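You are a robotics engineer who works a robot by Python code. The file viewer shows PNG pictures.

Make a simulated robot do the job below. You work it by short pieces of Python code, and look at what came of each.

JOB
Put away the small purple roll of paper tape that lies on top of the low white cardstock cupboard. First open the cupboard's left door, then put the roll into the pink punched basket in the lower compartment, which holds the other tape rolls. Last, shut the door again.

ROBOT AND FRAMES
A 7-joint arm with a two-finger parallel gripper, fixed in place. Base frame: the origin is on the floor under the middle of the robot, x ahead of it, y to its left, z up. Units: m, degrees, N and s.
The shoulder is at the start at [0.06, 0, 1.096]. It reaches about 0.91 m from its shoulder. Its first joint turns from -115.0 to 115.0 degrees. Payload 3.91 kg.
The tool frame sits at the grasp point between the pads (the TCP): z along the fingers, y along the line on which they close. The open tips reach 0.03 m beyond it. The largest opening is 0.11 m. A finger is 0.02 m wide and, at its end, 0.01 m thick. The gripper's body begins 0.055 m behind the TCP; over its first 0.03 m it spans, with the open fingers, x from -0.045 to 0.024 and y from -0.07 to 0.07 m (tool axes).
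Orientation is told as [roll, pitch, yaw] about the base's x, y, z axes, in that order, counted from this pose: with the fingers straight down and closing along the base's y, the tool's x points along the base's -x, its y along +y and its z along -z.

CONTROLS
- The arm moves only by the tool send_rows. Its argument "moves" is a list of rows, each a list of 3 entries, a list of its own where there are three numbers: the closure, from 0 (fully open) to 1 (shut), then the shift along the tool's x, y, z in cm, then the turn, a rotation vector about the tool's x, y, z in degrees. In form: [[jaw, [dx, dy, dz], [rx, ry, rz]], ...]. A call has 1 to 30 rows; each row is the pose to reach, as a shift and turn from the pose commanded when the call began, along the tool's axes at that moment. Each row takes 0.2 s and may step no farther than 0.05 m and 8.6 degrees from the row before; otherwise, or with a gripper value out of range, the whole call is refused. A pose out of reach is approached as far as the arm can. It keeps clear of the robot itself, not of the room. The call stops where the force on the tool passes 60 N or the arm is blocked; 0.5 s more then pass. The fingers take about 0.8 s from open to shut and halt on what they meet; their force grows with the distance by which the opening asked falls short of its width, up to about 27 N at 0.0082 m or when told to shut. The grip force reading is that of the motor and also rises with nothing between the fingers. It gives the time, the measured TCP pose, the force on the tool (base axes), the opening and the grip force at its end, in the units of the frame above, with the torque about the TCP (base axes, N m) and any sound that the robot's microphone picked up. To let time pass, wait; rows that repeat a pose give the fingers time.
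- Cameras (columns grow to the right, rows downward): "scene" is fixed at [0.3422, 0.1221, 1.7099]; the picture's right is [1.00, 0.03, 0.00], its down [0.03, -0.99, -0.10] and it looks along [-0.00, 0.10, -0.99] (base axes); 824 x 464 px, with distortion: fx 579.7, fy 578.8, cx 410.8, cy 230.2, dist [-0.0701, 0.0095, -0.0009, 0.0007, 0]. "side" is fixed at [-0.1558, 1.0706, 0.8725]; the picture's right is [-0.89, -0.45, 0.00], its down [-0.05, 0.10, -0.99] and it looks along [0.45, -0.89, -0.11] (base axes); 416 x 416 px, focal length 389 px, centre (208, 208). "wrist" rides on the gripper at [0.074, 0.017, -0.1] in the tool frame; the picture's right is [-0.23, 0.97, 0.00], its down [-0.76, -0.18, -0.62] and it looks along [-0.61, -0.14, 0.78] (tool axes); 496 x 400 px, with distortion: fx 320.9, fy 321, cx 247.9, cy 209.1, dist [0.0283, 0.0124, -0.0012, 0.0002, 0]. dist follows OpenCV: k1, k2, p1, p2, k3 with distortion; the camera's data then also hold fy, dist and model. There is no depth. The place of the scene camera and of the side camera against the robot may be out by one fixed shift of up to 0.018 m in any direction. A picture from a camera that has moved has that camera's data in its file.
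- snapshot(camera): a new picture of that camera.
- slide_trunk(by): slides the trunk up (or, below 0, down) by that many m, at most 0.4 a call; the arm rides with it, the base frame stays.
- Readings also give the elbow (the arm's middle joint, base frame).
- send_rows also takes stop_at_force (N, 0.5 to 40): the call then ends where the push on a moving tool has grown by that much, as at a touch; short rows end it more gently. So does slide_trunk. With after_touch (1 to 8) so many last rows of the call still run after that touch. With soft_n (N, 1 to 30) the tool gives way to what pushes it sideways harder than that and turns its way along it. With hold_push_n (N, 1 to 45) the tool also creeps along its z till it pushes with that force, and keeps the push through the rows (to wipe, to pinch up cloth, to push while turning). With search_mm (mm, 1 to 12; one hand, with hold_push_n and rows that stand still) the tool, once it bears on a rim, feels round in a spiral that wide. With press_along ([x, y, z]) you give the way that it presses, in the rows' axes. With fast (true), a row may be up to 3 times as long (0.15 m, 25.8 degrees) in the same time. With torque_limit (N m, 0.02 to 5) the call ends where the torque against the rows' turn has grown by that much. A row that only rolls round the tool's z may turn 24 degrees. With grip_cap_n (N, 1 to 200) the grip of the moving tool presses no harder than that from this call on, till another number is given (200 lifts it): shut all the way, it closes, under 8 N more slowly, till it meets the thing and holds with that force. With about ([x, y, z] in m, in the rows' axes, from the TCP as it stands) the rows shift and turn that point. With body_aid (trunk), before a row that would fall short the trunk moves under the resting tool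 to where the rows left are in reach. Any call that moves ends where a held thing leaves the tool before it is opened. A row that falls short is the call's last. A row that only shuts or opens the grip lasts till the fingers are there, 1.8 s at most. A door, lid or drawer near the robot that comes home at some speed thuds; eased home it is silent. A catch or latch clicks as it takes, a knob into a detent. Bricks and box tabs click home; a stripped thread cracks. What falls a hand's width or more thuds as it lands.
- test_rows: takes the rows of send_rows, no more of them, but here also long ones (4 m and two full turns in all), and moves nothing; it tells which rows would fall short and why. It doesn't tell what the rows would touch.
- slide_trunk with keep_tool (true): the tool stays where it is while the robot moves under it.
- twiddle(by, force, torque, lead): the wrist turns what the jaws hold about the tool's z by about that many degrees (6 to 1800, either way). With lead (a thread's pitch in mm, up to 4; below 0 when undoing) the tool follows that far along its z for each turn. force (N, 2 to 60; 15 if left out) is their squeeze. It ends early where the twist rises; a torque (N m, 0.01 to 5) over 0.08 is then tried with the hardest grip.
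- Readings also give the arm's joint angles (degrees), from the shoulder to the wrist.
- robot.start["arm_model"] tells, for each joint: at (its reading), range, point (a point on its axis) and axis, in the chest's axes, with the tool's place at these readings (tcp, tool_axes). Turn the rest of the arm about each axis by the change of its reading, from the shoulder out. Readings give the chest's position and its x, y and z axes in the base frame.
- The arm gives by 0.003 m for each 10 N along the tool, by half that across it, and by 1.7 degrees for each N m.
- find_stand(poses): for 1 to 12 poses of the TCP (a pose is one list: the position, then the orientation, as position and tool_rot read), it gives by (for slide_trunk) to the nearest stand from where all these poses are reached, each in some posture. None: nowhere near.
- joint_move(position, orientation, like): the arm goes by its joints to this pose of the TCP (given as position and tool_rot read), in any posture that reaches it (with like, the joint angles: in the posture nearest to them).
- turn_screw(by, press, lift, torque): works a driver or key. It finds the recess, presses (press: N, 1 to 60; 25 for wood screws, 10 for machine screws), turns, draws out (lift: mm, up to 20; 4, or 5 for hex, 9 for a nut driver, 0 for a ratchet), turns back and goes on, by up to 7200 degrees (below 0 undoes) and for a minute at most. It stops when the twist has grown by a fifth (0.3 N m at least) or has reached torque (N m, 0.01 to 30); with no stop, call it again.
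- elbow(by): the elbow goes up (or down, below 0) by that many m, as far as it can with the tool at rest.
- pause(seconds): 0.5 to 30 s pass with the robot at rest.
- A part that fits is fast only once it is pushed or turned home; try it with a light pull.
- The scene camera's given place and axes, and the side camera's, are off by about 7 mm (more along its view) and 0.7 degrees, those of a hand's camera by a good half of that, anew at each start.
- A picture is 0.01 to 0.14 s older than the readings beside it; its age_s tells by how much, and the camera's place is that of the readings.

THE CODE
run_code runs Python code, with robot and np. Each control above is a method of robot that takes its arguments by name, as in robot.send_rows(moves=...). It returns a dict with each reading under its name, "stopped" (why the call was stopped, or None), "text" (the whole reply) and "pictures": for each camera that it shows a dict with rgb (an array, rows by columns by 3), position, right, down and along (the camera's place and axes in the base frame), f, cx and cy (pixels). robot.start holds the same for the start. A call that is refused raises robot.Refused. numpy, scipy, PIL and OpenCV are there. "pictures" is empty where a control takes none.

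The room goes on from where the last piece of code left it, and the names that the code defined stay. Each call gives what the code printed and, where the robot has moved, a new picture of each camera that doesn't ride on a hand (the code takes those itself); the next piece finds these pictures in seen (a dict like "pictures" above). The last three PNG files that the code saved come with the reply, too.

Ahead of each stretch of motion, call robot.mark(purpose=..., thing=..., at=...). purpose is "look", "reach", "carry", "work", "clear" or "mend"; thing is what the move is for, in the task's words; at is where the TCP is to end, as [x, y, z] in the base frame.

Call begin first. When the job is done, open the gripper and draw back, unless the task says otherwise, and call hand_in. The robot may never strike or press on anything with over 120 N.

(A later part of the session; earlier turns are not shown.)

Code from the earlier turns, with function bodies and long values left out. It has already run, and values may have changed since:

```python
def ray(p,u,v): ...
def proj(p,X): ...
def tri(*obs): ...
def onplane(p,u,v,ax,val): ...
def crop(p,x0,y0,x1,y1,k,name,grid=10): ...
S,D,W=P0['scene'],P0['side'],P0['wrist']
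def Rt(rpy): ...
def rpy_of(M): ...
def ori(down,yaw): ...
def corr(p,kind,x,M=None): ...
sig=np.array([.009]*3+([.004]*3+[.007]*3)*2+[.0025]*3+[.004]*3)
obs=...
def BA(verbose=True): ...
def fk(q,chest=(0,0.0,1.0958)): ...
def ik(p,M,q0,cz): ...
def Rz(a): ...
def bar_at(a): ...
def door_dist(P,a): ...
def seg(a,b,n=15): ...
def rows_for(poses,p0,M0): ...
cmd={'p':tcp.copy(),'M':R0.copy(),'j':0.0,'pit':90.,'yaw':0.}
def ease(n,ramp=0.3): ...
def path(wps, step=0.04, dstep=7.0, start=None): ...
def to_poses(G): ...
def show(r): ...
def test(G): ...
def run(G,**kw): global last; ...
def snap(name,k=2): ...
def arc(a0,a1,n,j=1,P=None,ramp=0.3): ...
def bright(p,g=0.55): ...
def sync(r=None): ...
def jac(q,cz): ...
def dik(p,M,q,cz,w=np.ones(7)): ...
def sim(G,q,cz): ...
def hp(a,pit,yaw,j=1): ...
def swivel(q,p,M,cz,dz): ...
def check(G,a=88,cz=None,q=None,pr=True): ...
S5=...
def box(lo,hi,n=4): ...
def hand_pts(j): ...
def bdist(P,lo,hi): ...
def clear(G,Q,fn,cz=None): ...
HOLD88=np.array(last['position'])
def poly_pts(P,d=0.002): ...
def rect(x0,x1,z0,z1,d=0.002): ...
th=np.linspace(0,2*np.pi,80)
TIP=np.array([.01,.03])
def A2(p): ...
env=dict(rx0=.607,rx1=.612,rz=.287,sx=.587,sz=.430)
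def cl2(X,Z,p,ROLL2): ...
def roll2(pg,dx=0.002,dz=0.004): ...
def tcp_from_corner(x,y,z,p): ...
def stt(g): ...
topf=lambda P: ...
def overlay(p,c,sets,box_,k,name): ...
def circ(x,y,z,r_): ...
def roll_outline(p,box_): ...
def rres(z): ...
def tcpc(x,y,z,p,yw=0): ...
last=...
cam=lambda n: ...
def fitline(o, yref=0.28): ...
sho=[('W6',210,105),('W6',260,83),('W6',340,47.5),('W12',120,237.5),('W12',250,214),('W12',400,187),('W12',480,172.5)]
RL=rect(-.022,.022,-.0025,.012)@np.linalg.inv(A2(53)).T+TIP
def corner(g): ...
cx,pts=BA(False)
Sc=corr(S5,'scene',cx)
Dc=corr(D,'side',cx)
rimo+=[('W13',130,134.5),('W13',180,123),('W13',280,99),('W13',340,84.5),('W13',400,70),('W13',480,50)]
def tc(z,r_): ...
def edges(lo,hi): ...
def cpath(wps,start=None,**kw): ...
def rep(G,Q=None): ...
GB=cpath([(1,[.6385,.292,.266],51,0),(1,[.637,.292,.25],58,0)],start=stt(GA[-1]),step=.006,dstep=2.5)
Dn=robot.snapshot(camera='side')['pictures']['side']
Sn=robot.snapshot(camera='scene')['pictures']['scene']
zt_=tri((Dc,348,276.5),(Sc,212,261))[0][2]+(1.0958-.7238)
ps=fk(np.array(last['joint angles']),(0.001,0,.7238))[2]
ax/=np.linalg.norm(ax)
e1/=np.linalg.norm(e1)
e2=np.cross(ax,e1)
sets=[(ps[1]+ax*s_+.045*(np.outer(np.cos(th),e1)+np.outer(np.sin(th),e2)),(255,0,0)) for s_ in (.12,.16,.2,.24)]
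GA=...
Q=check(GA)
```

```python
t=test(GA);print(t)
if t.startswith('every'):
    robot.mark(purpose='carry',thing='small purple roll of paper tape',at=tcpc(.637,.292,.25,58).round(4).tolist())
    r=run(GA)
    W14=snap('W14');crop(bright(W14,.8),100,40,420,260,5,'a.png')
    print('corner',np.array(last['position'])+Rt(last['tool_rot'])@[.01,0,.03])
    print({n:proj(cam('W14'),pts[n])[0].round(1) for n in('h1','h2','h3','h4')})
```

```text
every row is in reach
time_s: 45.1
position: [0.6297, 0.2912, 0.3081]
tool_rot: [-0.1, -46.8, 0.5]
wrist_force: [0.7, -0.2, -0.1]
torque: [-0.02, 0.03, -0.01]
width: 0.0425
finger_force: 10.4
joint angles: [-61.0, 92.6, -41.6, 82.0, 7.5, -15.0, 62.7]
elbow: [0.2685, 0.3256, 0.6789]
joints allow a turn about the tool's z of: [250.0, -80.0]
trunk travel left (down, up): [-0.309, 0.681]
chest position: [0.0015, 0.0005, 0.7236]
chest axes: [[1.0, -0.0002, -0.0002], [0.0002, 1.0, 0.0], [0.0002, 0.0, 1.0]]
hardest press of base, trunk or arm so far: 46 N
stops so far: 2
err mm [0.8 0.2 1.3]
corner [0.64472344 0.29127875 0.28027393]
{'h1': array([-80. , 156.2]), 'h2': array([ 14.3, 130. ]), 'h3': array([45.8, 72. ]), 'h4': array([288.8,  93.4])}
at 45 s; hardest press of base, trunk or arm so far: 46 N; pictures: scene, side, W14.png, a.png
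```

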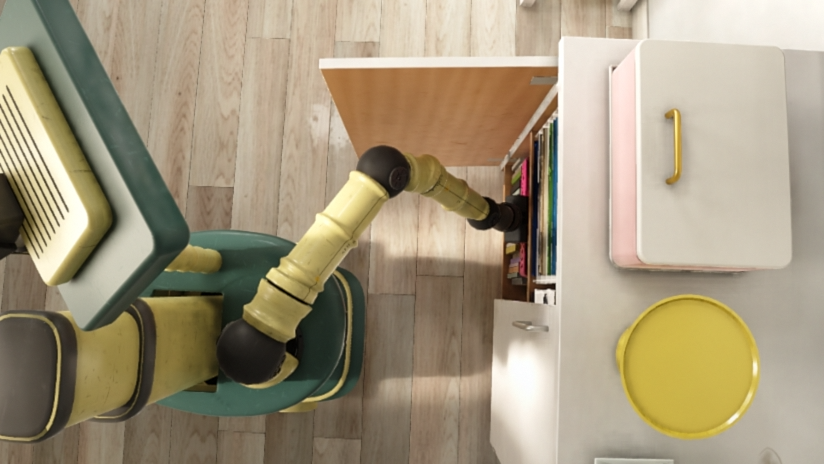

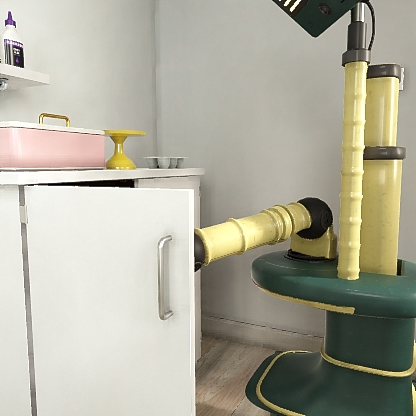

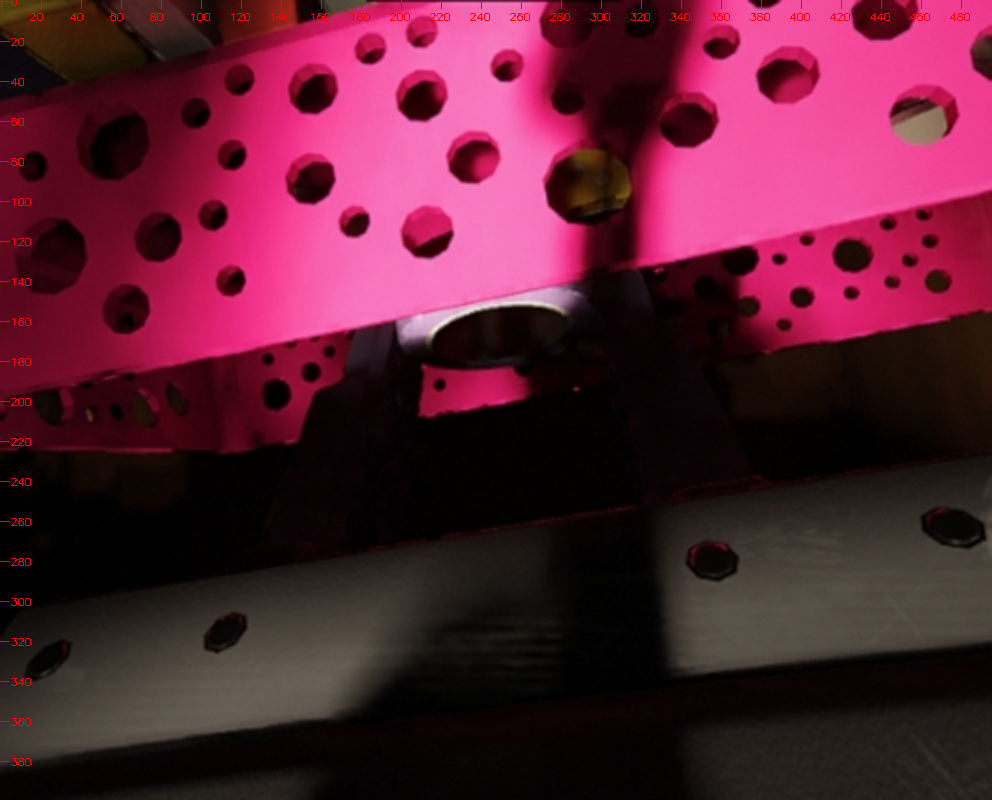

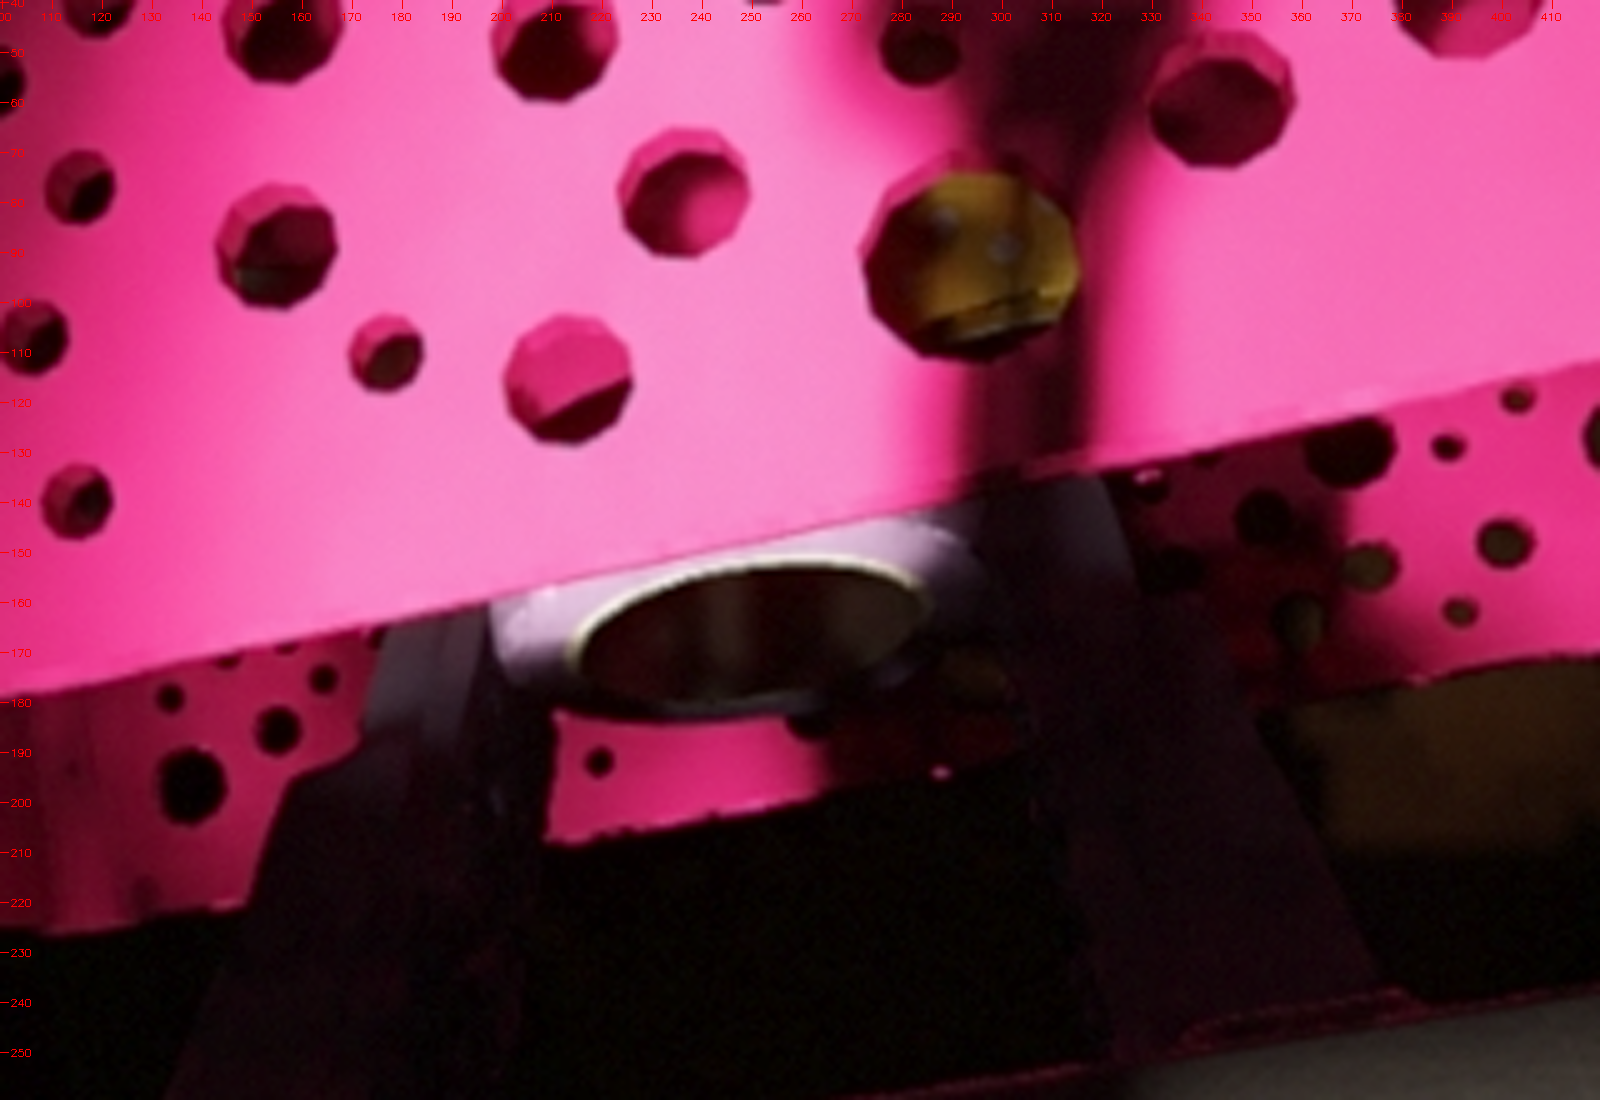

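```python
for n,uv in dict(h2=(25,127),h3=(56,70.5),h4=(293.6,91)).items(): obs[n].append(('W14',*uv))
obs['b2'].append(('W14',425.7,126.7))
cx,pts=BA(False);print((cx/sig).round(1))
for n in('h1','h2','h3','h4','mint','yel','pink','b1','b2','roll'):print(n,pts[n].round(4),[ (v,(proj(cam(v),pts[n])[0]-[a,b]).round(1).tolist()) for v,a,b in obs[n] if v[0]=='W'])
Sc=corr(S5,'scene',cx);Dc=corr(D,'side',cx)
rimo+=[('W14',110,178.5),('W14',200,159.5),('W14',270,144.5),('W14',360,125),('W14',410,114)]
print('rim',fitline([(cam(n),u,v) for n,u,v in rimo]))
print('shelf',fitline([(cam(n),u,v) for n,u,v in sho]+[(Sc,528,230),(Sc,526.7,280),(Sc,529,160)]))
print('yellow front top edge',fitline([(cam('W12'),341,49.3),(cam('W13'),352,55),(cam('W14'),300,99),(cam('W6'),293,54.3)]))
crop(bright(seen['scene']),480,140,560,300,6,'a.png');crop(bright(S5),480,140,560,300,6,'b.png')
```

```text
[-1.1 -0.8  0.3 -0.1 -0.2  1.5  0.1  0.2  0.8 -0.3 -0.1 -1.   0.7 -0.1  0.5  0.4 -0.6 -1.4 -0.6 -0.1  0.5]
h1 [0.5998 0.1847 0.2757] [('W12', [0.1, 0.5]), ('W6', [-0.2, -0.8]), ('W13', [-0.1, -0.1])]
h2 [0.6027 0.2201 0.2717] [('W12', [-0.2, 1.4]), ('W6', [0.1, 0.1]), ('W13', [0.6, -1.6]), ('W14', [-0.2, 0.2])]
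h3 [0.6025 0.2345 0.2546] [('W12', [0.2, 1.3]), ('W6', [-0.1, 0.4]), ('W13', [0.4, -1.4]), ('W14', [-0.3, 0.2])]
h4 [0.6015 0.3125 0.2807] [('W12', [0.3, 0.9]), ('W6', [-0.1, -0.2]), ('W13', [0.9, -1.5]), ('W14', [-0.6, 0.3])]
mint [0.6765 0.2388 0.2531] [('W12', [-0.1, 0.1]), ('W6', [0.3, -0.2])]
yel [0.6891 0.3195 0.2548] [('W12', [-0.2, 0.2]), ('W6', [0.5, -0.6])]
pink [0.6719 0.3997 0.2578] [('W12', [-0.0, 0.0]), ('W6', [0.1, -0.1])]
b1 [0.7441 0.3115 0.2823] [('W12', [-0.0, 0.0]), ('W13', [0.0, -0.0])]
b2 [0.7483 0.4088 0.2659] [('W12', [0.3, -0.0]), ('W13', [0.6, -1.3]), ('W14', [-0.7, 0.8])]
roll [0.5683 0.115  0.8707] [('W7', [-0.2, -0.1])]
rim (array([0.6039, 0.0044, 0.295 ]), array([-0.3, -0.3, -0.5,  0.5,  1.1,  1. , -0.1,  0. , -1.3, -1.5, -1.4, -0.8, -0.7, -0.8, -1. , -0.2,  0.3,  0.7,  1.1,  1.3,  0.2]))
shelf (array([0.586 , 0.0056, 0.4312]), array([ 0.3,  0.4,  0.4,  0.3,  0.1, -0.2, -0.3, -0.5, -0.3, -0.1,  0.3]))
yellow front top edge (array([0.6626, 0.002 , 0.2593]), array([ 1.2, -1.5,  0.7, -1.4,  0.1]))
at 45 s; hardest press of base, trunk or arm so far: 46 N; pictures: a.png, b.png
```

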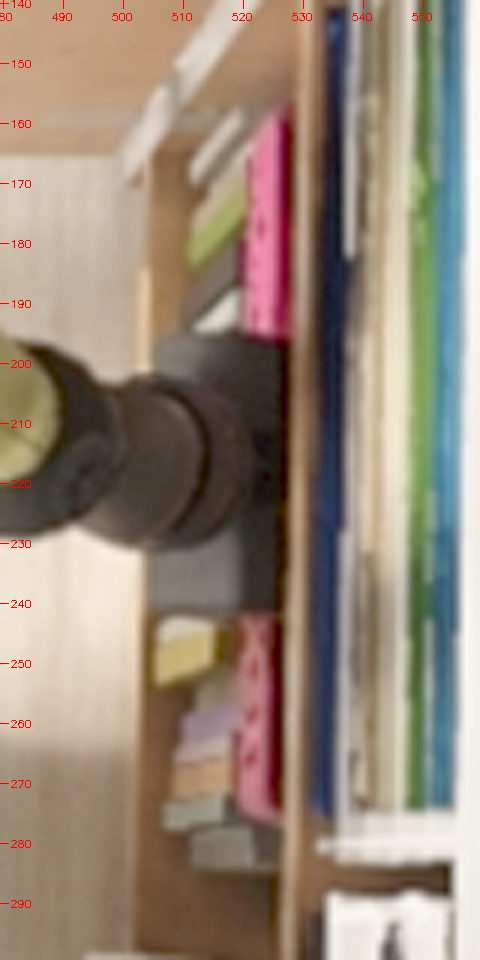

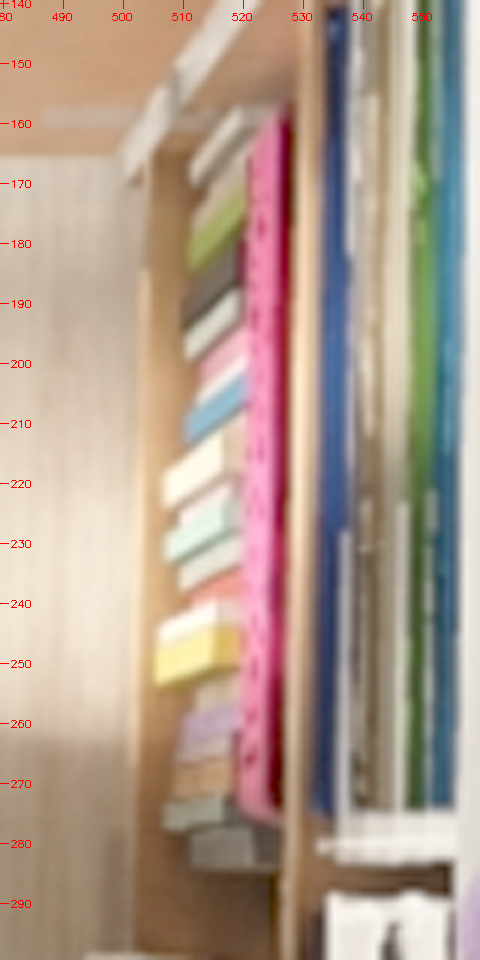

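```python
env.update(rx0=.601,rx1=.6055,rz=.295,sx=.586,sz=.431)
GB=cpath([(1,[.6415,.292,.265],50.5,0),(1,[.640,.292,.246],58,0)],step=.006,dstep=2.5)
rep(GB)
robot.mark(purpose='carry',thing='small purple roll of paper tape',at=GB[-1,1:4].round(4).tolist())
r=run(GB,stop_at_force=2.5)
if r['stopped']: sync()
W15=snap('W15');crop(bright(W15,.55),100,40,420,260,5,'a.png')
print('corner',np.array(last['position'])+Rt(last['tool_rot'])@[.01,0,.03])
print({n:proj(cam('W15'),pts[n])[0].round(1) for n in('h2','h3','h4')})
```

```text
[0.6438 0.2911 0.2783] 43.4 [14. 25.] 
[0.6433 0.2914 0.2759] 44.9 [13. 23.] 
[0.6425 0.2917 0.2717] 47.2 [11. 21.] 
[0.6417 0.292  0.267 ] 49.6 [ 9. 18.] 
[0.6411 0.292  0.2617] 52.0 [ 8. 15.] 
[0.6406 0.292  0.256 ] 54.3 [ 6. 12.] 
[0.6402 0.292  0.2505] 56.4 [ 4. 12.] 
[0.64  0.292 0.247] 57.7 [ 4. 10.] 
[0.64  0.292 0.246] 58.0 [3. 9.] 
time_s: 47.6
position: [0.6321, 0.2915, 0.2785]
tool_rot: [0.0, -32.3, 0.2]
wrist_force: [0.7, -0.5, -0.1]
torque: [-0.01, 0.05, -0.02]
width: 0.0425
finger_force: 10.9
joint angles: [-46.3, 87.5, -24.3, 72.3, -6.1, -1.8, 56.0]
elbow: [0.3425, 0.2737, 0.7063]
joints allow a turn about the tool's z of: [260.0, -220.0]
trunk travel left (down, up): [-0.309, 0.681]
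chest position: [0.0015, 0.0006, 0.7235]
chest axes: [[1.0, -0.0002, -0.0002], [0.0002, 1.0, -0.0002], [0.0002, 0.0002, 1.0]]
hardest press of base, trunk or arm so far: 46 N
stops so far: 2
stopped in row 9: the force on the tool changed by as much as was asked; the commanded pose now lies on the row's line, as far along as the tool got
err mm [-0.5 -0.5  1.8]
corner [0.63967791 0.29152645 0.24779862]
{'h2': array([ 31.1, 184.7]), 'h3': array([ 71.7, 133.1]), 'h4': array([303.5, 151.4])}
at 48 s; hardest press of base, trunk or arm so far: 46 N; pictures: scene, side, W15.png, a.png
```

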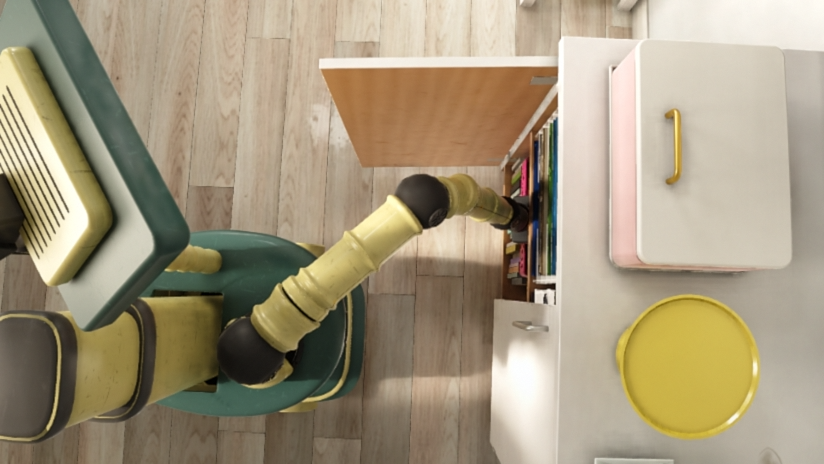

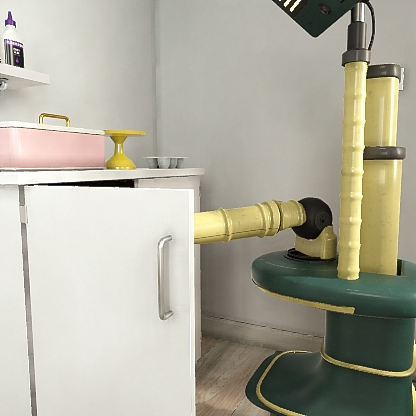

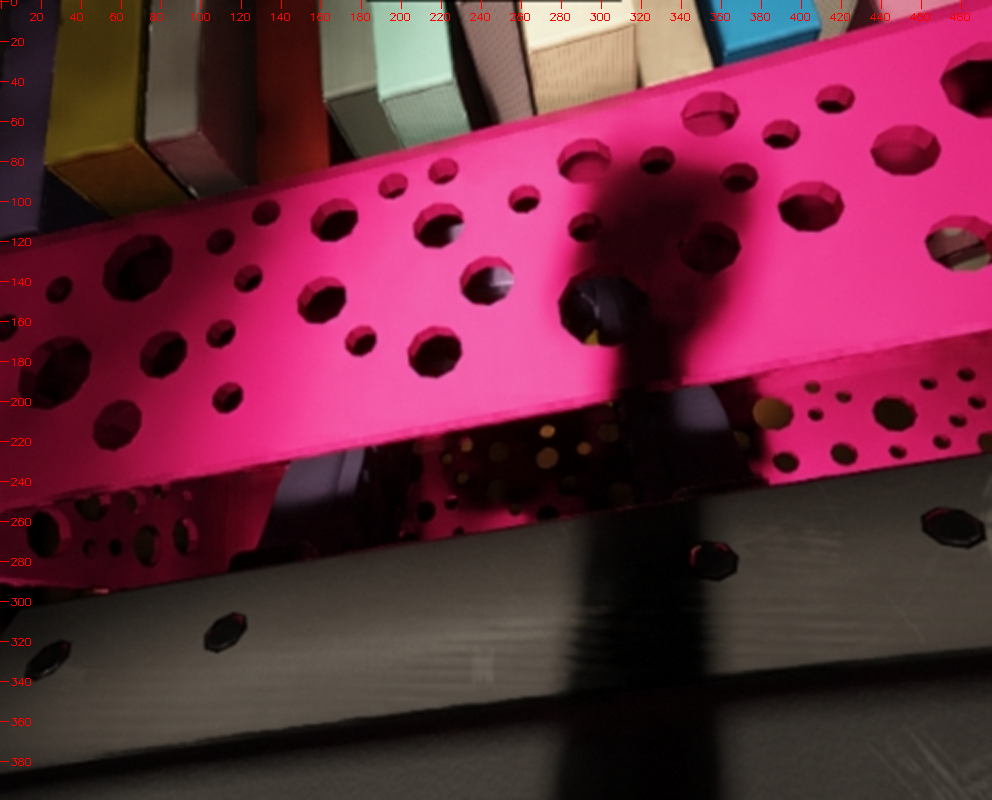

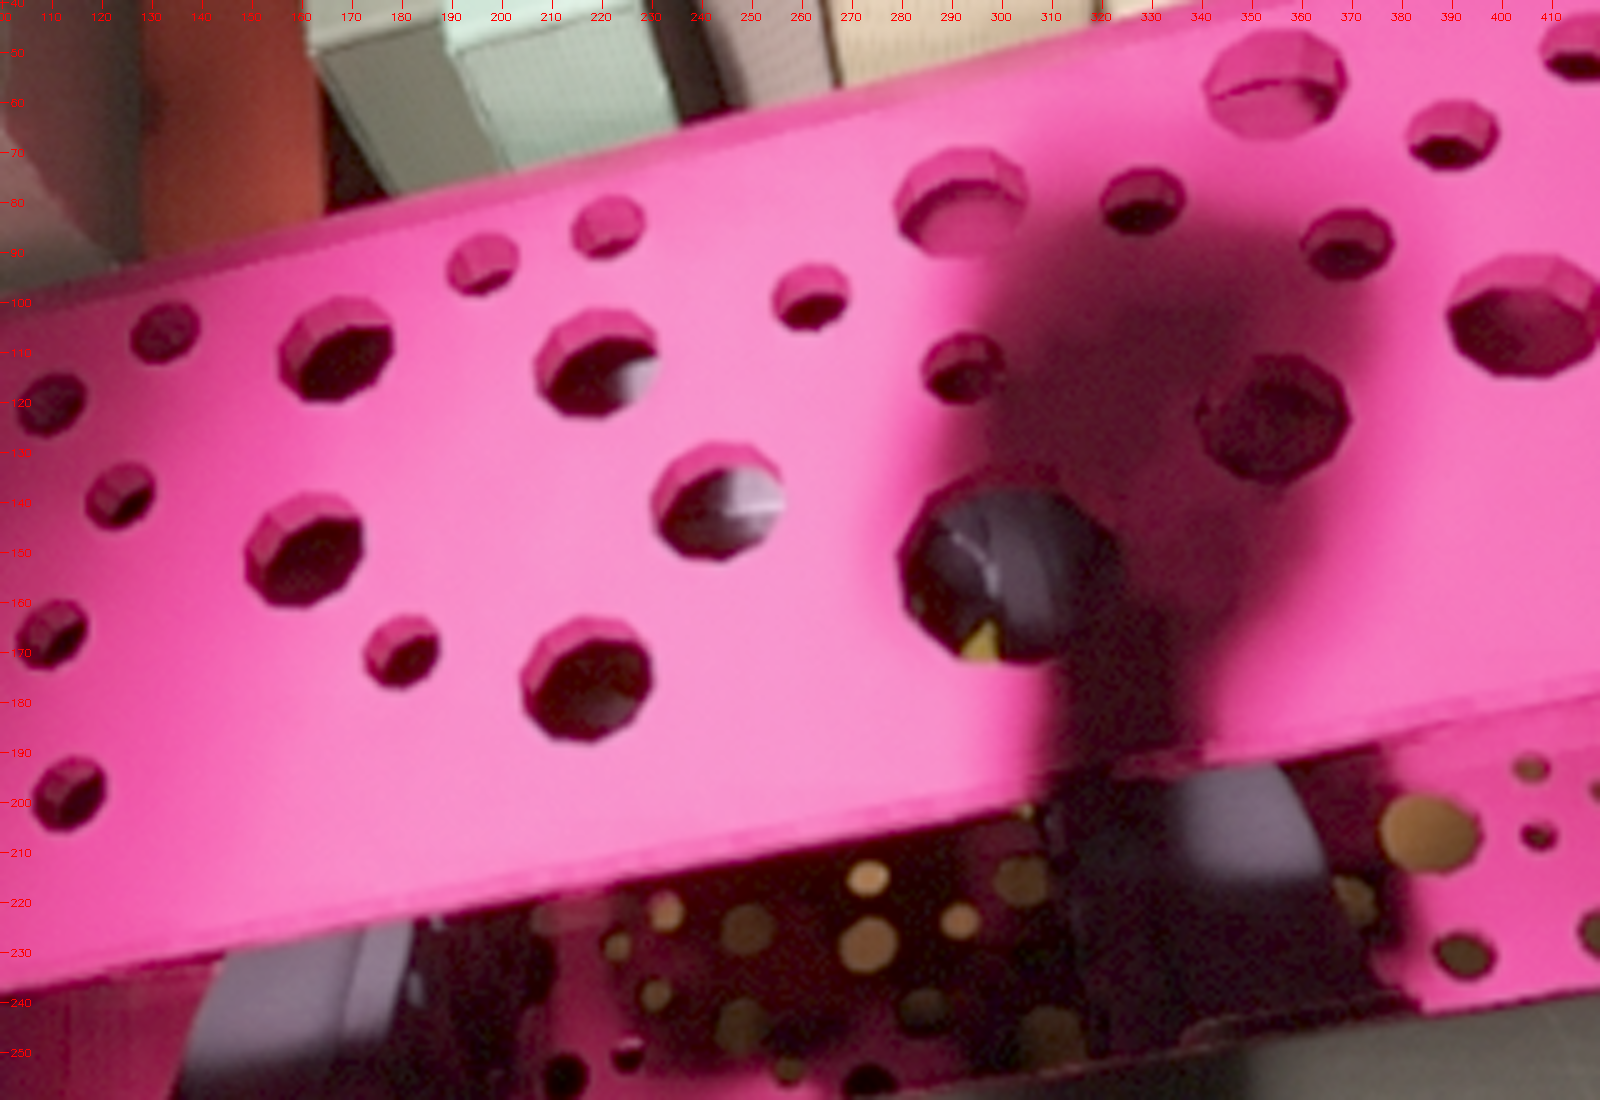

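```python
g=GB[-2].copy();cmd.update(p=g[1:4],M=ori(g[4],g[5]),pit=g[4],yaw=g[5])
JO=0.53;g[0]=JO
RLs=RL;RL=TIP[None]
GO=cpath([(JO,[.638,.292,.266],52.5,0),(JO,[.626,.29,.297],44,0),(JO,[.598,.284,.32],43,0),(JO,[.55,.27,.35],50,0),(JO,[.505,.255,.41],60,0)],start=stt(g),step=.018,dstep=3.5)
Q=check(GO);rep(GO,Q);print(clear(GO,Q,lambda P:door_dist(P,87.7)).min(0).round(3))
cl=np.array([cl2(corner(a)[0],corner(a)[2],a[4],RL) for a in GO])
t=test(GO);print(t)
if cl[:,1].min()>0.009 and cl[:,0].min()>0.0035 and Q[:,1].max()<98 and t.startswith('every'):
    robot.mark(purpose='clear',thing='small purple roll of paper tape',at=GO[-1,1:4].round(4).tolist())
    r=run(g[None])
    W16=snap('W16');crop(bright(W16,.55),100,40,420,260,4,'a.png')
    if r['width']>0.048 and r['finger_force']<3:
        r=run(GO);W17=snap('W17');crop(bright(W17,.7),100,0,420,200,4,'b.png')
```

```text
J1 min -67.0 max err 0.0 end [-60.  59. -29. 117. -11. -14.  60.   0.] maxstep [4. 4. 4. 4. 4. 3. 1. 0.]
[0.64   0.292  0.2482] 57.3 [ 4. 10.] [-47.  88. -25.  73.  -6.  -2.  56.   0.]
[0.6399 0.292  0.2512] 56.5 [ 5. 11.] [-48.  88. -26.  73.  -5.  -3.  57.   0.]
[0.6393 0.292  0.2569] 55.0 [ 6. 11.] [-49.  88. -28.  75.  -4.  -5.  58.   0.]
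[0.638  0.292  0.2658] 52.6 [ 8. 13.] [-52.  88. -31.  78.  -2.  -8.  59.   0.]
[0.6357 0.2918 0.2758] 49.4 [10. 17.] [-56.  88. -35.  81.   1. -11.  61.   0.]
[0.6316 0.291  0.2866] 46.0 [13. 24.] [-60.  89. -38.  85.   5. -14.  62.   0.]
[0.6228 0.2894 0.3011] 43.7 [16. 14.] [-63.  89. -41.  89.   7. -17.  63.   0.]
[0.6092 0.2866 0.3122] 43.2 [18. 16.] [-65.  87. -41.  93.   7. -19.  63.   0.]
[0.5948 0.2832 0.3222] 43.1 [28. 19.] [-67.  85. -41.  97.   8. -21.  63.   0.]
[0.5799 0.2791 0.3311] 44.5 [42. 28.] [-67.  83. -40. 101.   6. -22.  63.   0.]
[0.5648 0.2746 0.3395] 47.1 [57. 39.] [-67.  79. -38. 104.   3. -22.  62.   0.]
[0.5506 0.2702 0.3494] 49.9 [74. 48.] [-65.  75. -36. 108.   0. -21.  62.   0.]
[0.5382 0.2663 0.3616] 52.2 [91. 56.] [-64.  72. -34. 110.  -3. -21.  61.   0.]
[0.5269 0.2626 0.3747] 54.5 [108.  61.] [-63.  68. -33. 113.  -5. -19.  61.   0.]
[0.5178 0.2596 0.3875] 56.6 [123.  61.] [-62.  65. -32. 115.  -7. -18.  60.   0.]
[0.5114 0.2573 0.398 ] 58.2 [135.  62.] [-61.  62. -30. 116.  -9. -16.  60.   0.]
[0.5076 0.256  0.4049] 59.2 [142.  63.] [-60.  60. -30. 117. -10. -15.  60.   0.]
[0.5058 0.2553 0.4085] 59.8 [146.  64.] [-60.  60. -29. 117. -11. -14.  60.   0.]
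[0.505 0.255 0.41 ] 60.0 [148.  65.] [-60.  59. -29. 117. -11. -14.  60.   0.]
[0.145 0.12  0.139 0.138 0.07  0.06 ]
every row is in reach
time_s: 48.2
position: [0.6319, 0.2926, 0.2781]
tool_rot: [0.0, -32.3, 0.2]
wrist_force: [-0.7, 0.0, 0.3]
mean force: [-0.05, 0.08, 0.04]
torque: [0.03, 0.0, -0.02]
width: 0.0513
finger_force: 0.1
joint angles: [-46.4, 87.5, -24.4, 72.5, -6.0, -1.9, 56.0]
elbow: [0.3424, 0.2712, 0.7042]
joints allow a turn about the tool's z of: [260.0, -220.0]
trunk travel left (down, up): [-0.309, 0.681]
chest position: [0.0015, 0.0006, 0.7235]
chest axes: [[1.0, -0.0002, -0.0002], [0.0002, 1.0, -0.0001], [0.0002, 0.0001, 1.0]]
hardest press of base, trunk or arm so far: 46 N
stops so far: 2
err mm [-0.5  0.6  0.4]
time_s: 52.3
position: [0.4985, 0.2548, 0.4412]
tool_rot: [0.0, -30.2, 0.4]
wrist_force: [-1.1, 0.2, 0.2]
torque: [0.01, 0.02, -0.01]
width: 0.0513
finger_force: 0.0
joint angles: [-59.5, 59.0, -29.0, 117.3, -10.6, -14.5, 58.7]
elbow: [0.2528, 0.2926, 0.8967]
joints allow a turn about the tool's z of: [260.0, -270.0]
trunk travel left (down, up): [-0.309, 0.681]
chest position: [0.0015, 0.0006, 0.7235]
chest axes: [[1.0, 0.0003, -0.0001], [-0.0003, 1.0, -0.0002], [0.0001, 0.0002, 1.0]]
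hardest press of base, trunk or arm so far: 46 N
stops so far: 2
err mm [-0.2 -0.2  0.2]
at 52 s; hardest press of base, trunk or arm so far: 46 N; pictures: scene, side, a.png, W17.png, b.png
```

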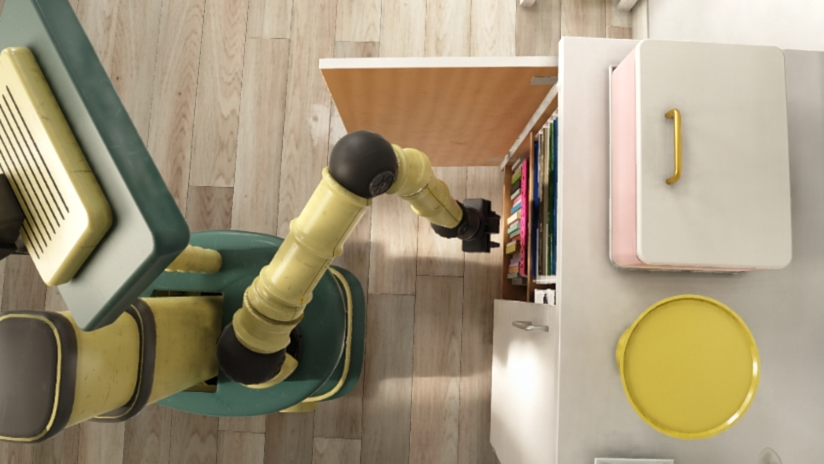

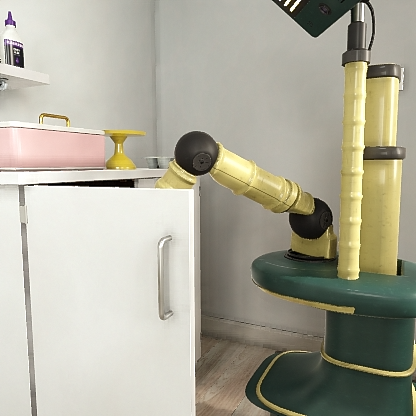

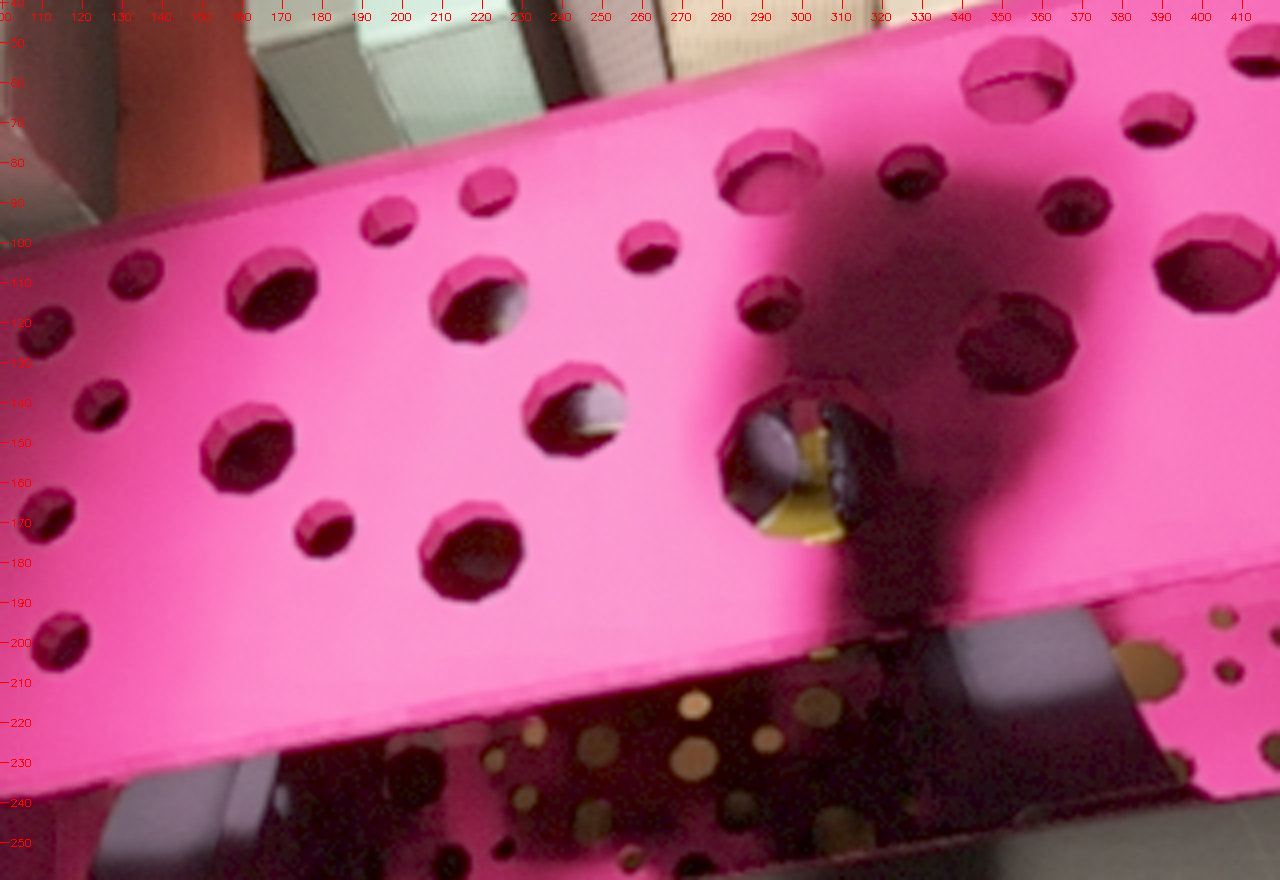

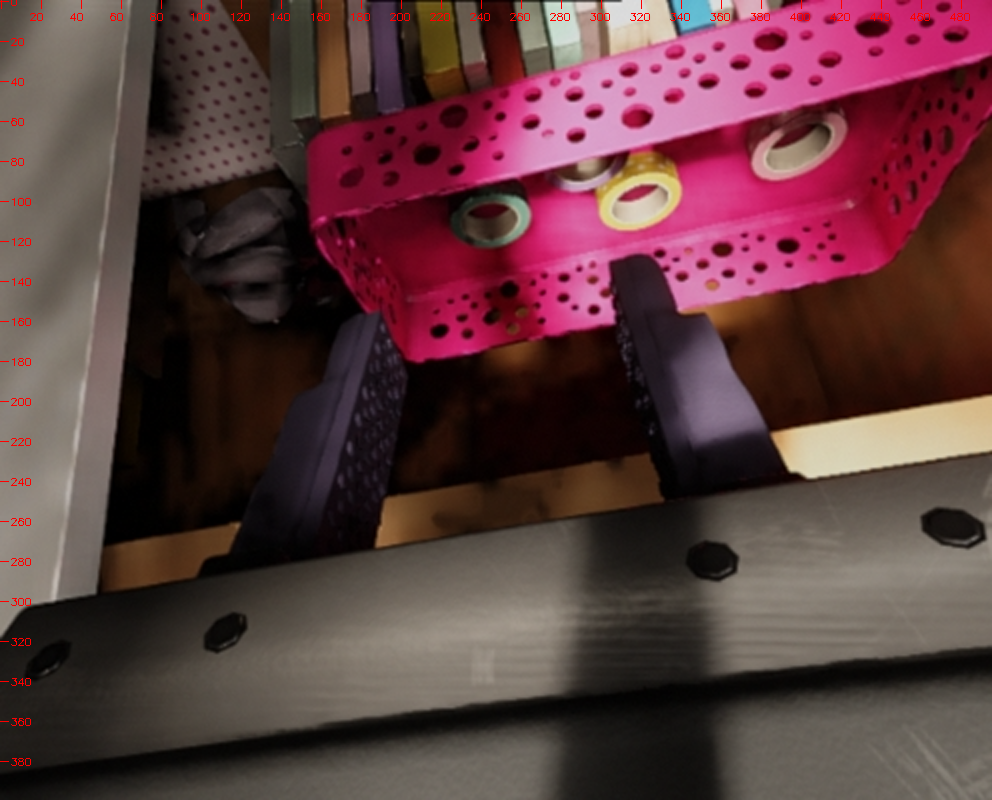

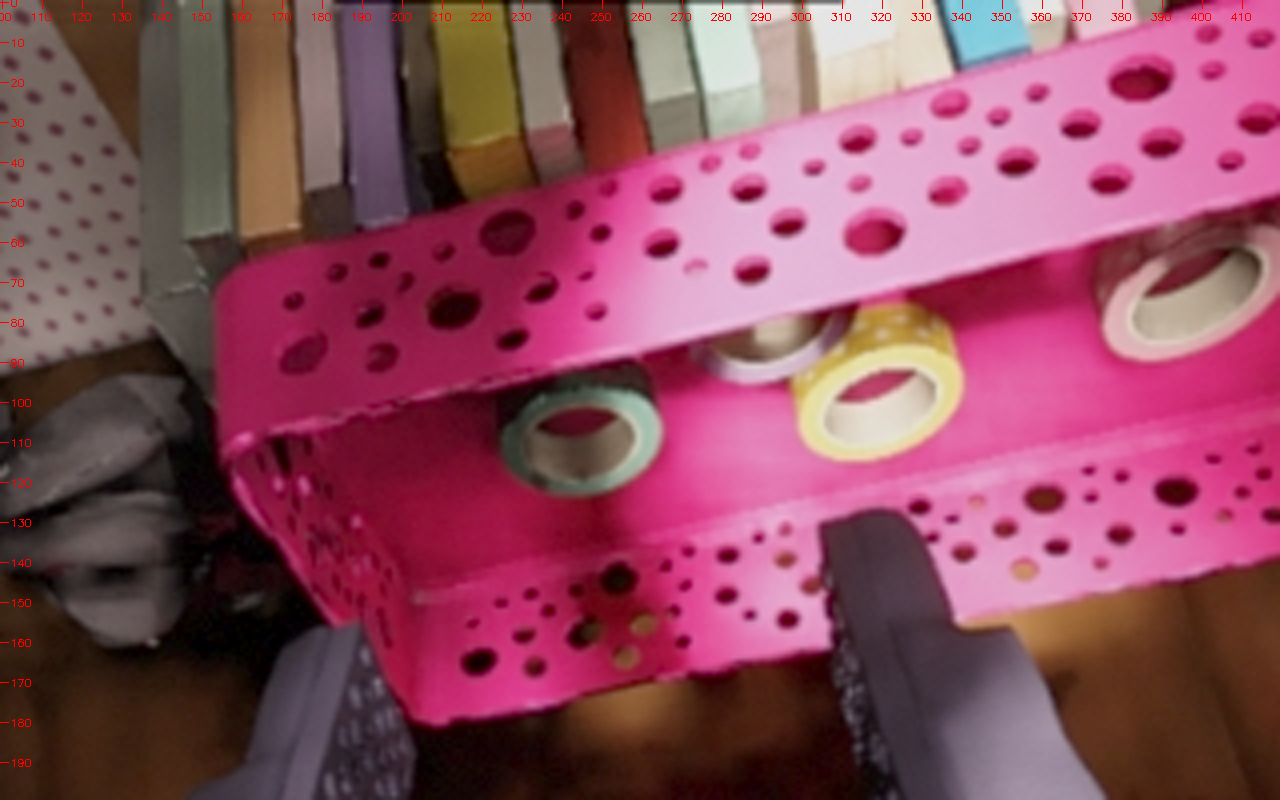

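```python
print({n:proj(cam('W17'),pts[n])[0].round(1) for n in('h1','h4','mint','yel','pink')})
print('head corner',tri((Sc,188,237),(Dc,315,37)))
cz=last['chest position'][2]+0.38
g=GO[-1].copy();g[3]+=0.38
AO=87.75;e=np.array(hp(AO,60,-AO)[1:4]);print(e,HOLD88)
pre=e-0.06*ori(60,-AO)[:,2]
G6=np.array([hp(a,60,-a) for a in AO*(1-ease(28))])
for p1,p2,y1 in ((80,74,-35),(86,80,-35),(86,80,-50),(90,84,-45)):
    G5=path([(JO,[0.36,0.37,0.89],p1,y1),(0.58,[0.235,0.515,0.893],p2,-76),(0.62,pre+[0.002,0,.05],65,-86),(0.62,pre,60,-AO)],start=stt(g),step=.042,dstep=8)
    Q5=check(G5,cz=cz);Q5b=check(G6[:1],q=Q5[-1,:7],cz=cz,pr=False);Q6=check(G6,q=Q5b[-1,:7],cz=cz)
    print('  n',len(G5),'J2',Q5[:,1].min().round(0),Q6[:,1].max().round(0),'door',clear(G5,Q5,lambda P:door_dist(P,87.7),cz=cz).min(0).round(3),'top',clear(G6,Q6,topf,cz=cz).min(0).round(3),clear(G5,Q5,topf,cz=cz).min(0).round(3))
```

```text
{'h1': array([175.6,  87.6]), 'h4': array([318.9,  58.5]), 'mint': array([247.4, 108.2]), 'yel': array([319.5, 100.5]), 'pink': array([399. ,  73.5])}
head corner (array([0.0624, 0.1568, 1.1358]), [0.0366, 0.0366])
[0.20628952 0.51884147 0.7099282 ] [0.2047 0.5184 0.7098]
J1 min -91.0 max err 0.0 end [-87.  89. -31.  38.  23.  86. 157.   0.] maxstep [ 6.  7.  3. 10.  4.  8. 10.  0.]
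J1 min -95.0 max err 0.0 end [-57.  84. -43. 115. -28. -39.  84.   0.] maxstep [3. 2. 2. 7. 4. 7. 4. 0.]
  n 20 J2 46.0 90.0 door [0.031 0.056 0.125 0.102 0.145 0.214] top [0.005 0.017 0.12  0.054 0.093 0.295] [0.033 0.059 0.149 0.108 0.173 0.409]
J1 min -90.0 max err 0.0 end [-86.  89. -27.  38.  20.  85. 158.   0.] maxstep [ 6.  8.  4. 12.  5.  9. 10.  0.]
J1 min -94.0 max err 0.0 end [-59.  86. -46. 115. -30. -41.  89.   0.] maxstep [3. 2. 2. 7. 3. 7. 4. 0.]
  n 21 J2 45.0 90.0 door [0.031 0.057 0.135 0.102 0.146 0.215] top [0.005 0.017 0.12  0.054 0.093 0.302] [0.033 0.058 0.148 0.107 0.173 0.408]
J1 min -90.0 max err 0.0 end [-86.  89. -28.  38.  21.  85. 158.   0.] maxstep [ 6.  8.  3. 12.  4.  9. 10.  0.]
J1 min -94.0 max err 0.0 end [-59.  86. -45. 115. -30. -41.  88.   0.] maxstep [3. 2. 2. 7. 3. 7. 4. 0.]
  n 22 J2 46.0 90.0 door [0.031 0.057 0.132 0.102 0.146 0.215] top [0.005 0.017 0.12  0.054 0.093 0.3  ] [0.032 0.057 0.147 0.107 0.172 0.408]
J1 min -89.0 max err 0.0 end [-85.  89. -26.  38.  19.  85. 158.   0.] maxstep [ 7.  8.  5. 11.  5. 10. 11.  0.]
J1 min -93.0 max err 0.0 end [-60.  87. -47. 115. -31. -42.  91.   0.] maxstep [3. 2. 2. 7. 3. 7. 4. 0.]
  n 22 J2 45.0 90.0 door [0.032 0.057 0.14  0.102 0.146 0.215] top [0.005 0.017 0.12  0.054 0.093 0.304] [0.032 0.057 0.147 0.107 0.172 0.408]
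at 52 s; hardest press of base, trunk or arm so far: 46 N; pictures: none, as the robot has not moved
```

```python
e=e+[-.0012,-.0003,0];pre=e-0.06*ori(60,-AO)[:,2]
robot.mark(purpose='reach',thing="cupboard's left door handle",at=e.round(4).tolist())
last=robot.slide_trunk(by=0.38);print(last['text'])
cmd['p']=cmd['p']+[0,0,.38];print(np.array(last['position'])-cmd['p'])
G5=path([(JO,[0.36,0.37,0.89],82,-35),(0.58,[0.235,0.515,0.893],76,-76),(0.62,pre+[0.002,0,.05],65,-86),(0.62,pre,60,-AO)],step=.042,dstep=8)
Q5=check(G5);t=test(G5);print(t)
if last['stopped'] is None and np.linalg.norm(np.array(last['position'])-cmd['p'])<.005 and Q5[:,0].min()>-95 and t.startswith('every'):
    r=run(G5)
    W18=snap('W18')
    hb_=bar_at(AO)
    overlay(W18,cam('W18'),[(seg(np.array([hb_[0]-.0012,hb_[1],.6]),np.array([hb_[0]-.0012,hb_[1],.738]),30),(255,0,0))],(0,0,496,400),2,'W18.png')
```

```text
time_s: 57.4
position: [0.5008, 0.255, 0.8213]
tool_rot: [0.0, -29.7, 0.0]
wrist_force: [0.8, 0.1, 0.6]
torque: [0.0, -0.01, 0.01]
width: 0.0513
finger_force: 0.1
joint angles: [-59.2, 59.1, -28.8, 116.8, -12.0, -13.8, 60.2]
elbow: [0.2544, 0.2903, 1.2741]
trunk travel left (down, up): [-0.689, 0.301]
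chest position: [0.0009, 0.0003, 1.1046]
chest axes: [[1.0, 0.0003, -0.0001], [-0.0003, 1.0, -0.0001], [0.0001, 0.0001, 1.0]]
hardest press of base, trunk or arm so far: 46 N
stops so far: 2
[0.00213975 0.         0.00031924]
J1 min -90.0 max err 0.0 end [-86.  89. -29.  38.  21.  85. 158.   0.] maxstep [ 6.  8.  4. 11.  5.  8. 10.  0.]
every row is in reach
time_s: 61.8
position: [0.2038, 0.5471, 0.7633]
tool_rot: [-0.1, -30.0, -87.3]
wrist_force: [1.0, -0.6, -0.2]
torque: [0.01, 0.03, -0.01]
width: 0.0416
finger_force: 0.0
joint angles: [-86.8, 88.1, -29.0, 40.4, 21.8, 84.3, 156.8]
elbow: [0.1007, 0.3905, 1.0852]
joints allow a turn about the tool's z of: [20.0, -350.0]
trunk travel left (down, up): [-0.689, 0.301]
chest position: [0.0008, 0.0003, 1.1044]
chest axes: [[1.0, -0.0002, -0.0001], [0.0002, 1.0, -0.0001], [0.0001, 0.0001, 1.0]]
hardest press of base, trunk or arm so far: 46 N
stops so far: 2
err mm [-0.1 -1.4  1.4]
at 62 s; hardest press of base, trunk or arm so far: 46 N; pictures: scene, side, W18.png
```

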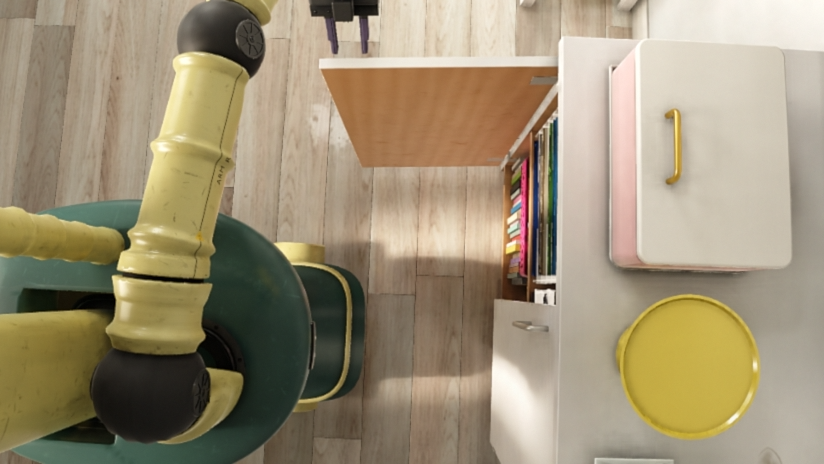

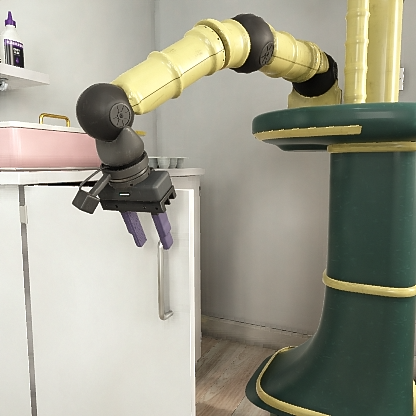

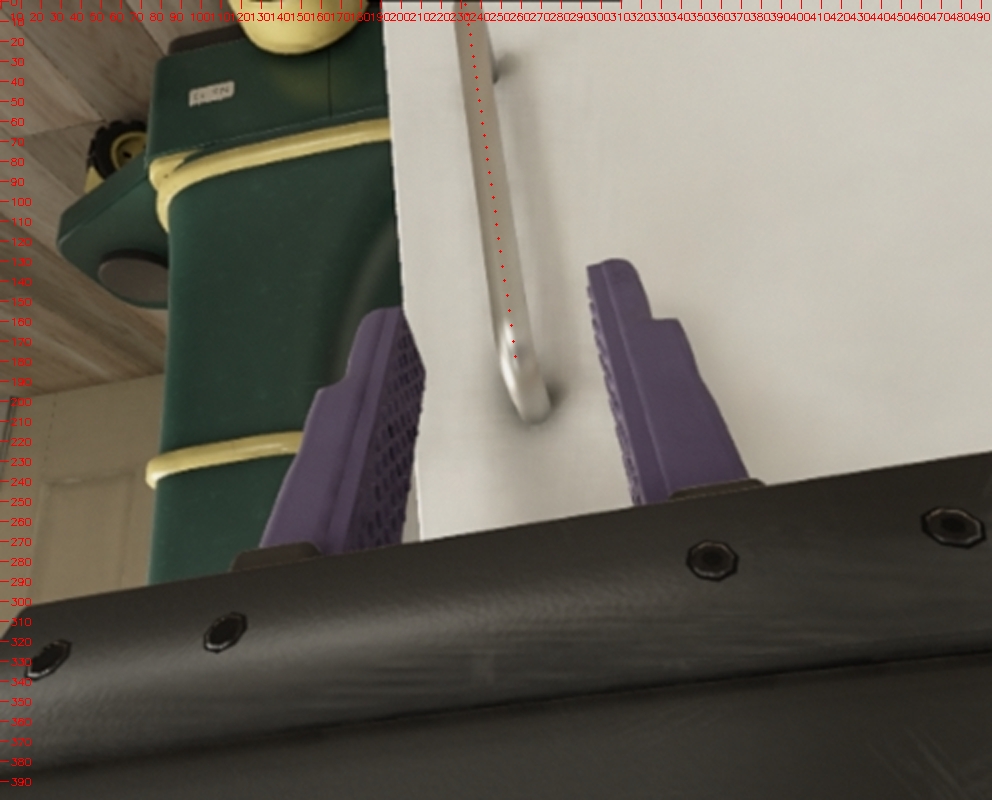

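```python
G=path([(0.7,e,60,-AO)],step=.022);G=np.vstack([G,[1,*e,60,-AO]])
r=run(G,grip_cap_n=14)
def hq(a):
    g=np.array(hp(a,60,-a));g[1:4]+=np.array([-.0012,-.0003,0])*(max(a,0)/AO)**2;return g
G6=np.array([hq(a) for a in AO+(2.5-AO)*ease(29,0.22)])
Q6=check(G6);t=test(G6);print(t,Q6[:,1].max())
if r['stopped'] is None and 0.008<r['width']<0.012 and np.linalg.norm(r['wrist_force'])<8 and Q6[:,0].min()>-97 and t.startswith('every'):
    robot.mark(purpose='work',thing="cupboard's left door",at=hq(0)[1:4].round(4).tolist())
    r=run(G6)
    if r['stopped']: sync()
W19=snap('W19')
```

```text
time_s: 64.9
position: [0.2054, 0.5166, 0.7123]
tool_rot: [0.1, -30.0, -87.6]
wrist_force: [-2.6, 0.1, -0.9]
torque: [-0.05, -0.05, 0.06]
width: 0.01
finger_force: 13.4
joint angles: [-87.6, 90.0, -28.0, 48.0, 22.5, 75.6, 155.3]
elbow: [0.0958, 0.3874, 1.071]
joints allow a turn about the tool's z of: [20.0, -360.0]
trunk travel left (down, up): [-0.689, 0.301]
chest position: [-0.001, 0.0004, 1.106]
chest axes: [[1.0, -0.0021, 0.0003], [0.0021, 1.0, -0.0004], [-0.0003, 0.0004, 1.0]]
hardest press of base, trunk or arm so far: 46 N
stops so far: 2
err mm [ 0.3 -1.9  2.4]
J1 min -94.0 max err 0.0 end [-60.  86. -44. 117. -27. -40.  88.   0.] maxstep [3. 2. 2. 7. 3. 6. 4. 0.]
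every row is in reach 90.41782972711876
time_s: 71.0
position: [0.5116, 0.1435, 0.7113]
tool_rot: [0.0, -29.7, -2.2]
wrist_force: [4.3, 4.7, 2.1]
torque: [-0.07, 0.08, -0.04]
width: 0.01
finger_force: 13.3
joint angles: [-59.8, 84.6, -43.1, 116.8, -27.1, -39.2, 86.9]
elbow: [0.2764, 0.3213, 1.1132]
joints allow a turn about the tool's z of: [250.0, -70.0]
trunk travel left (down, up): [-0.689, 0.301]
chest position: [0.0001, -0.0, 1.105]
chest axes: [[1.0, -0.0019, -0.0006], [0.0019, 1.0, -0.0004], [0.0006, 0.0004, 1.0]]
hardest press of base, trunk or arm so far: 46 N
stops so far: 2
err mm [2.5 1.3 1.4]
at 71 s; hardest press of base, trunk or arm so far: 46 N; pictures: scene, side, W19.png
```

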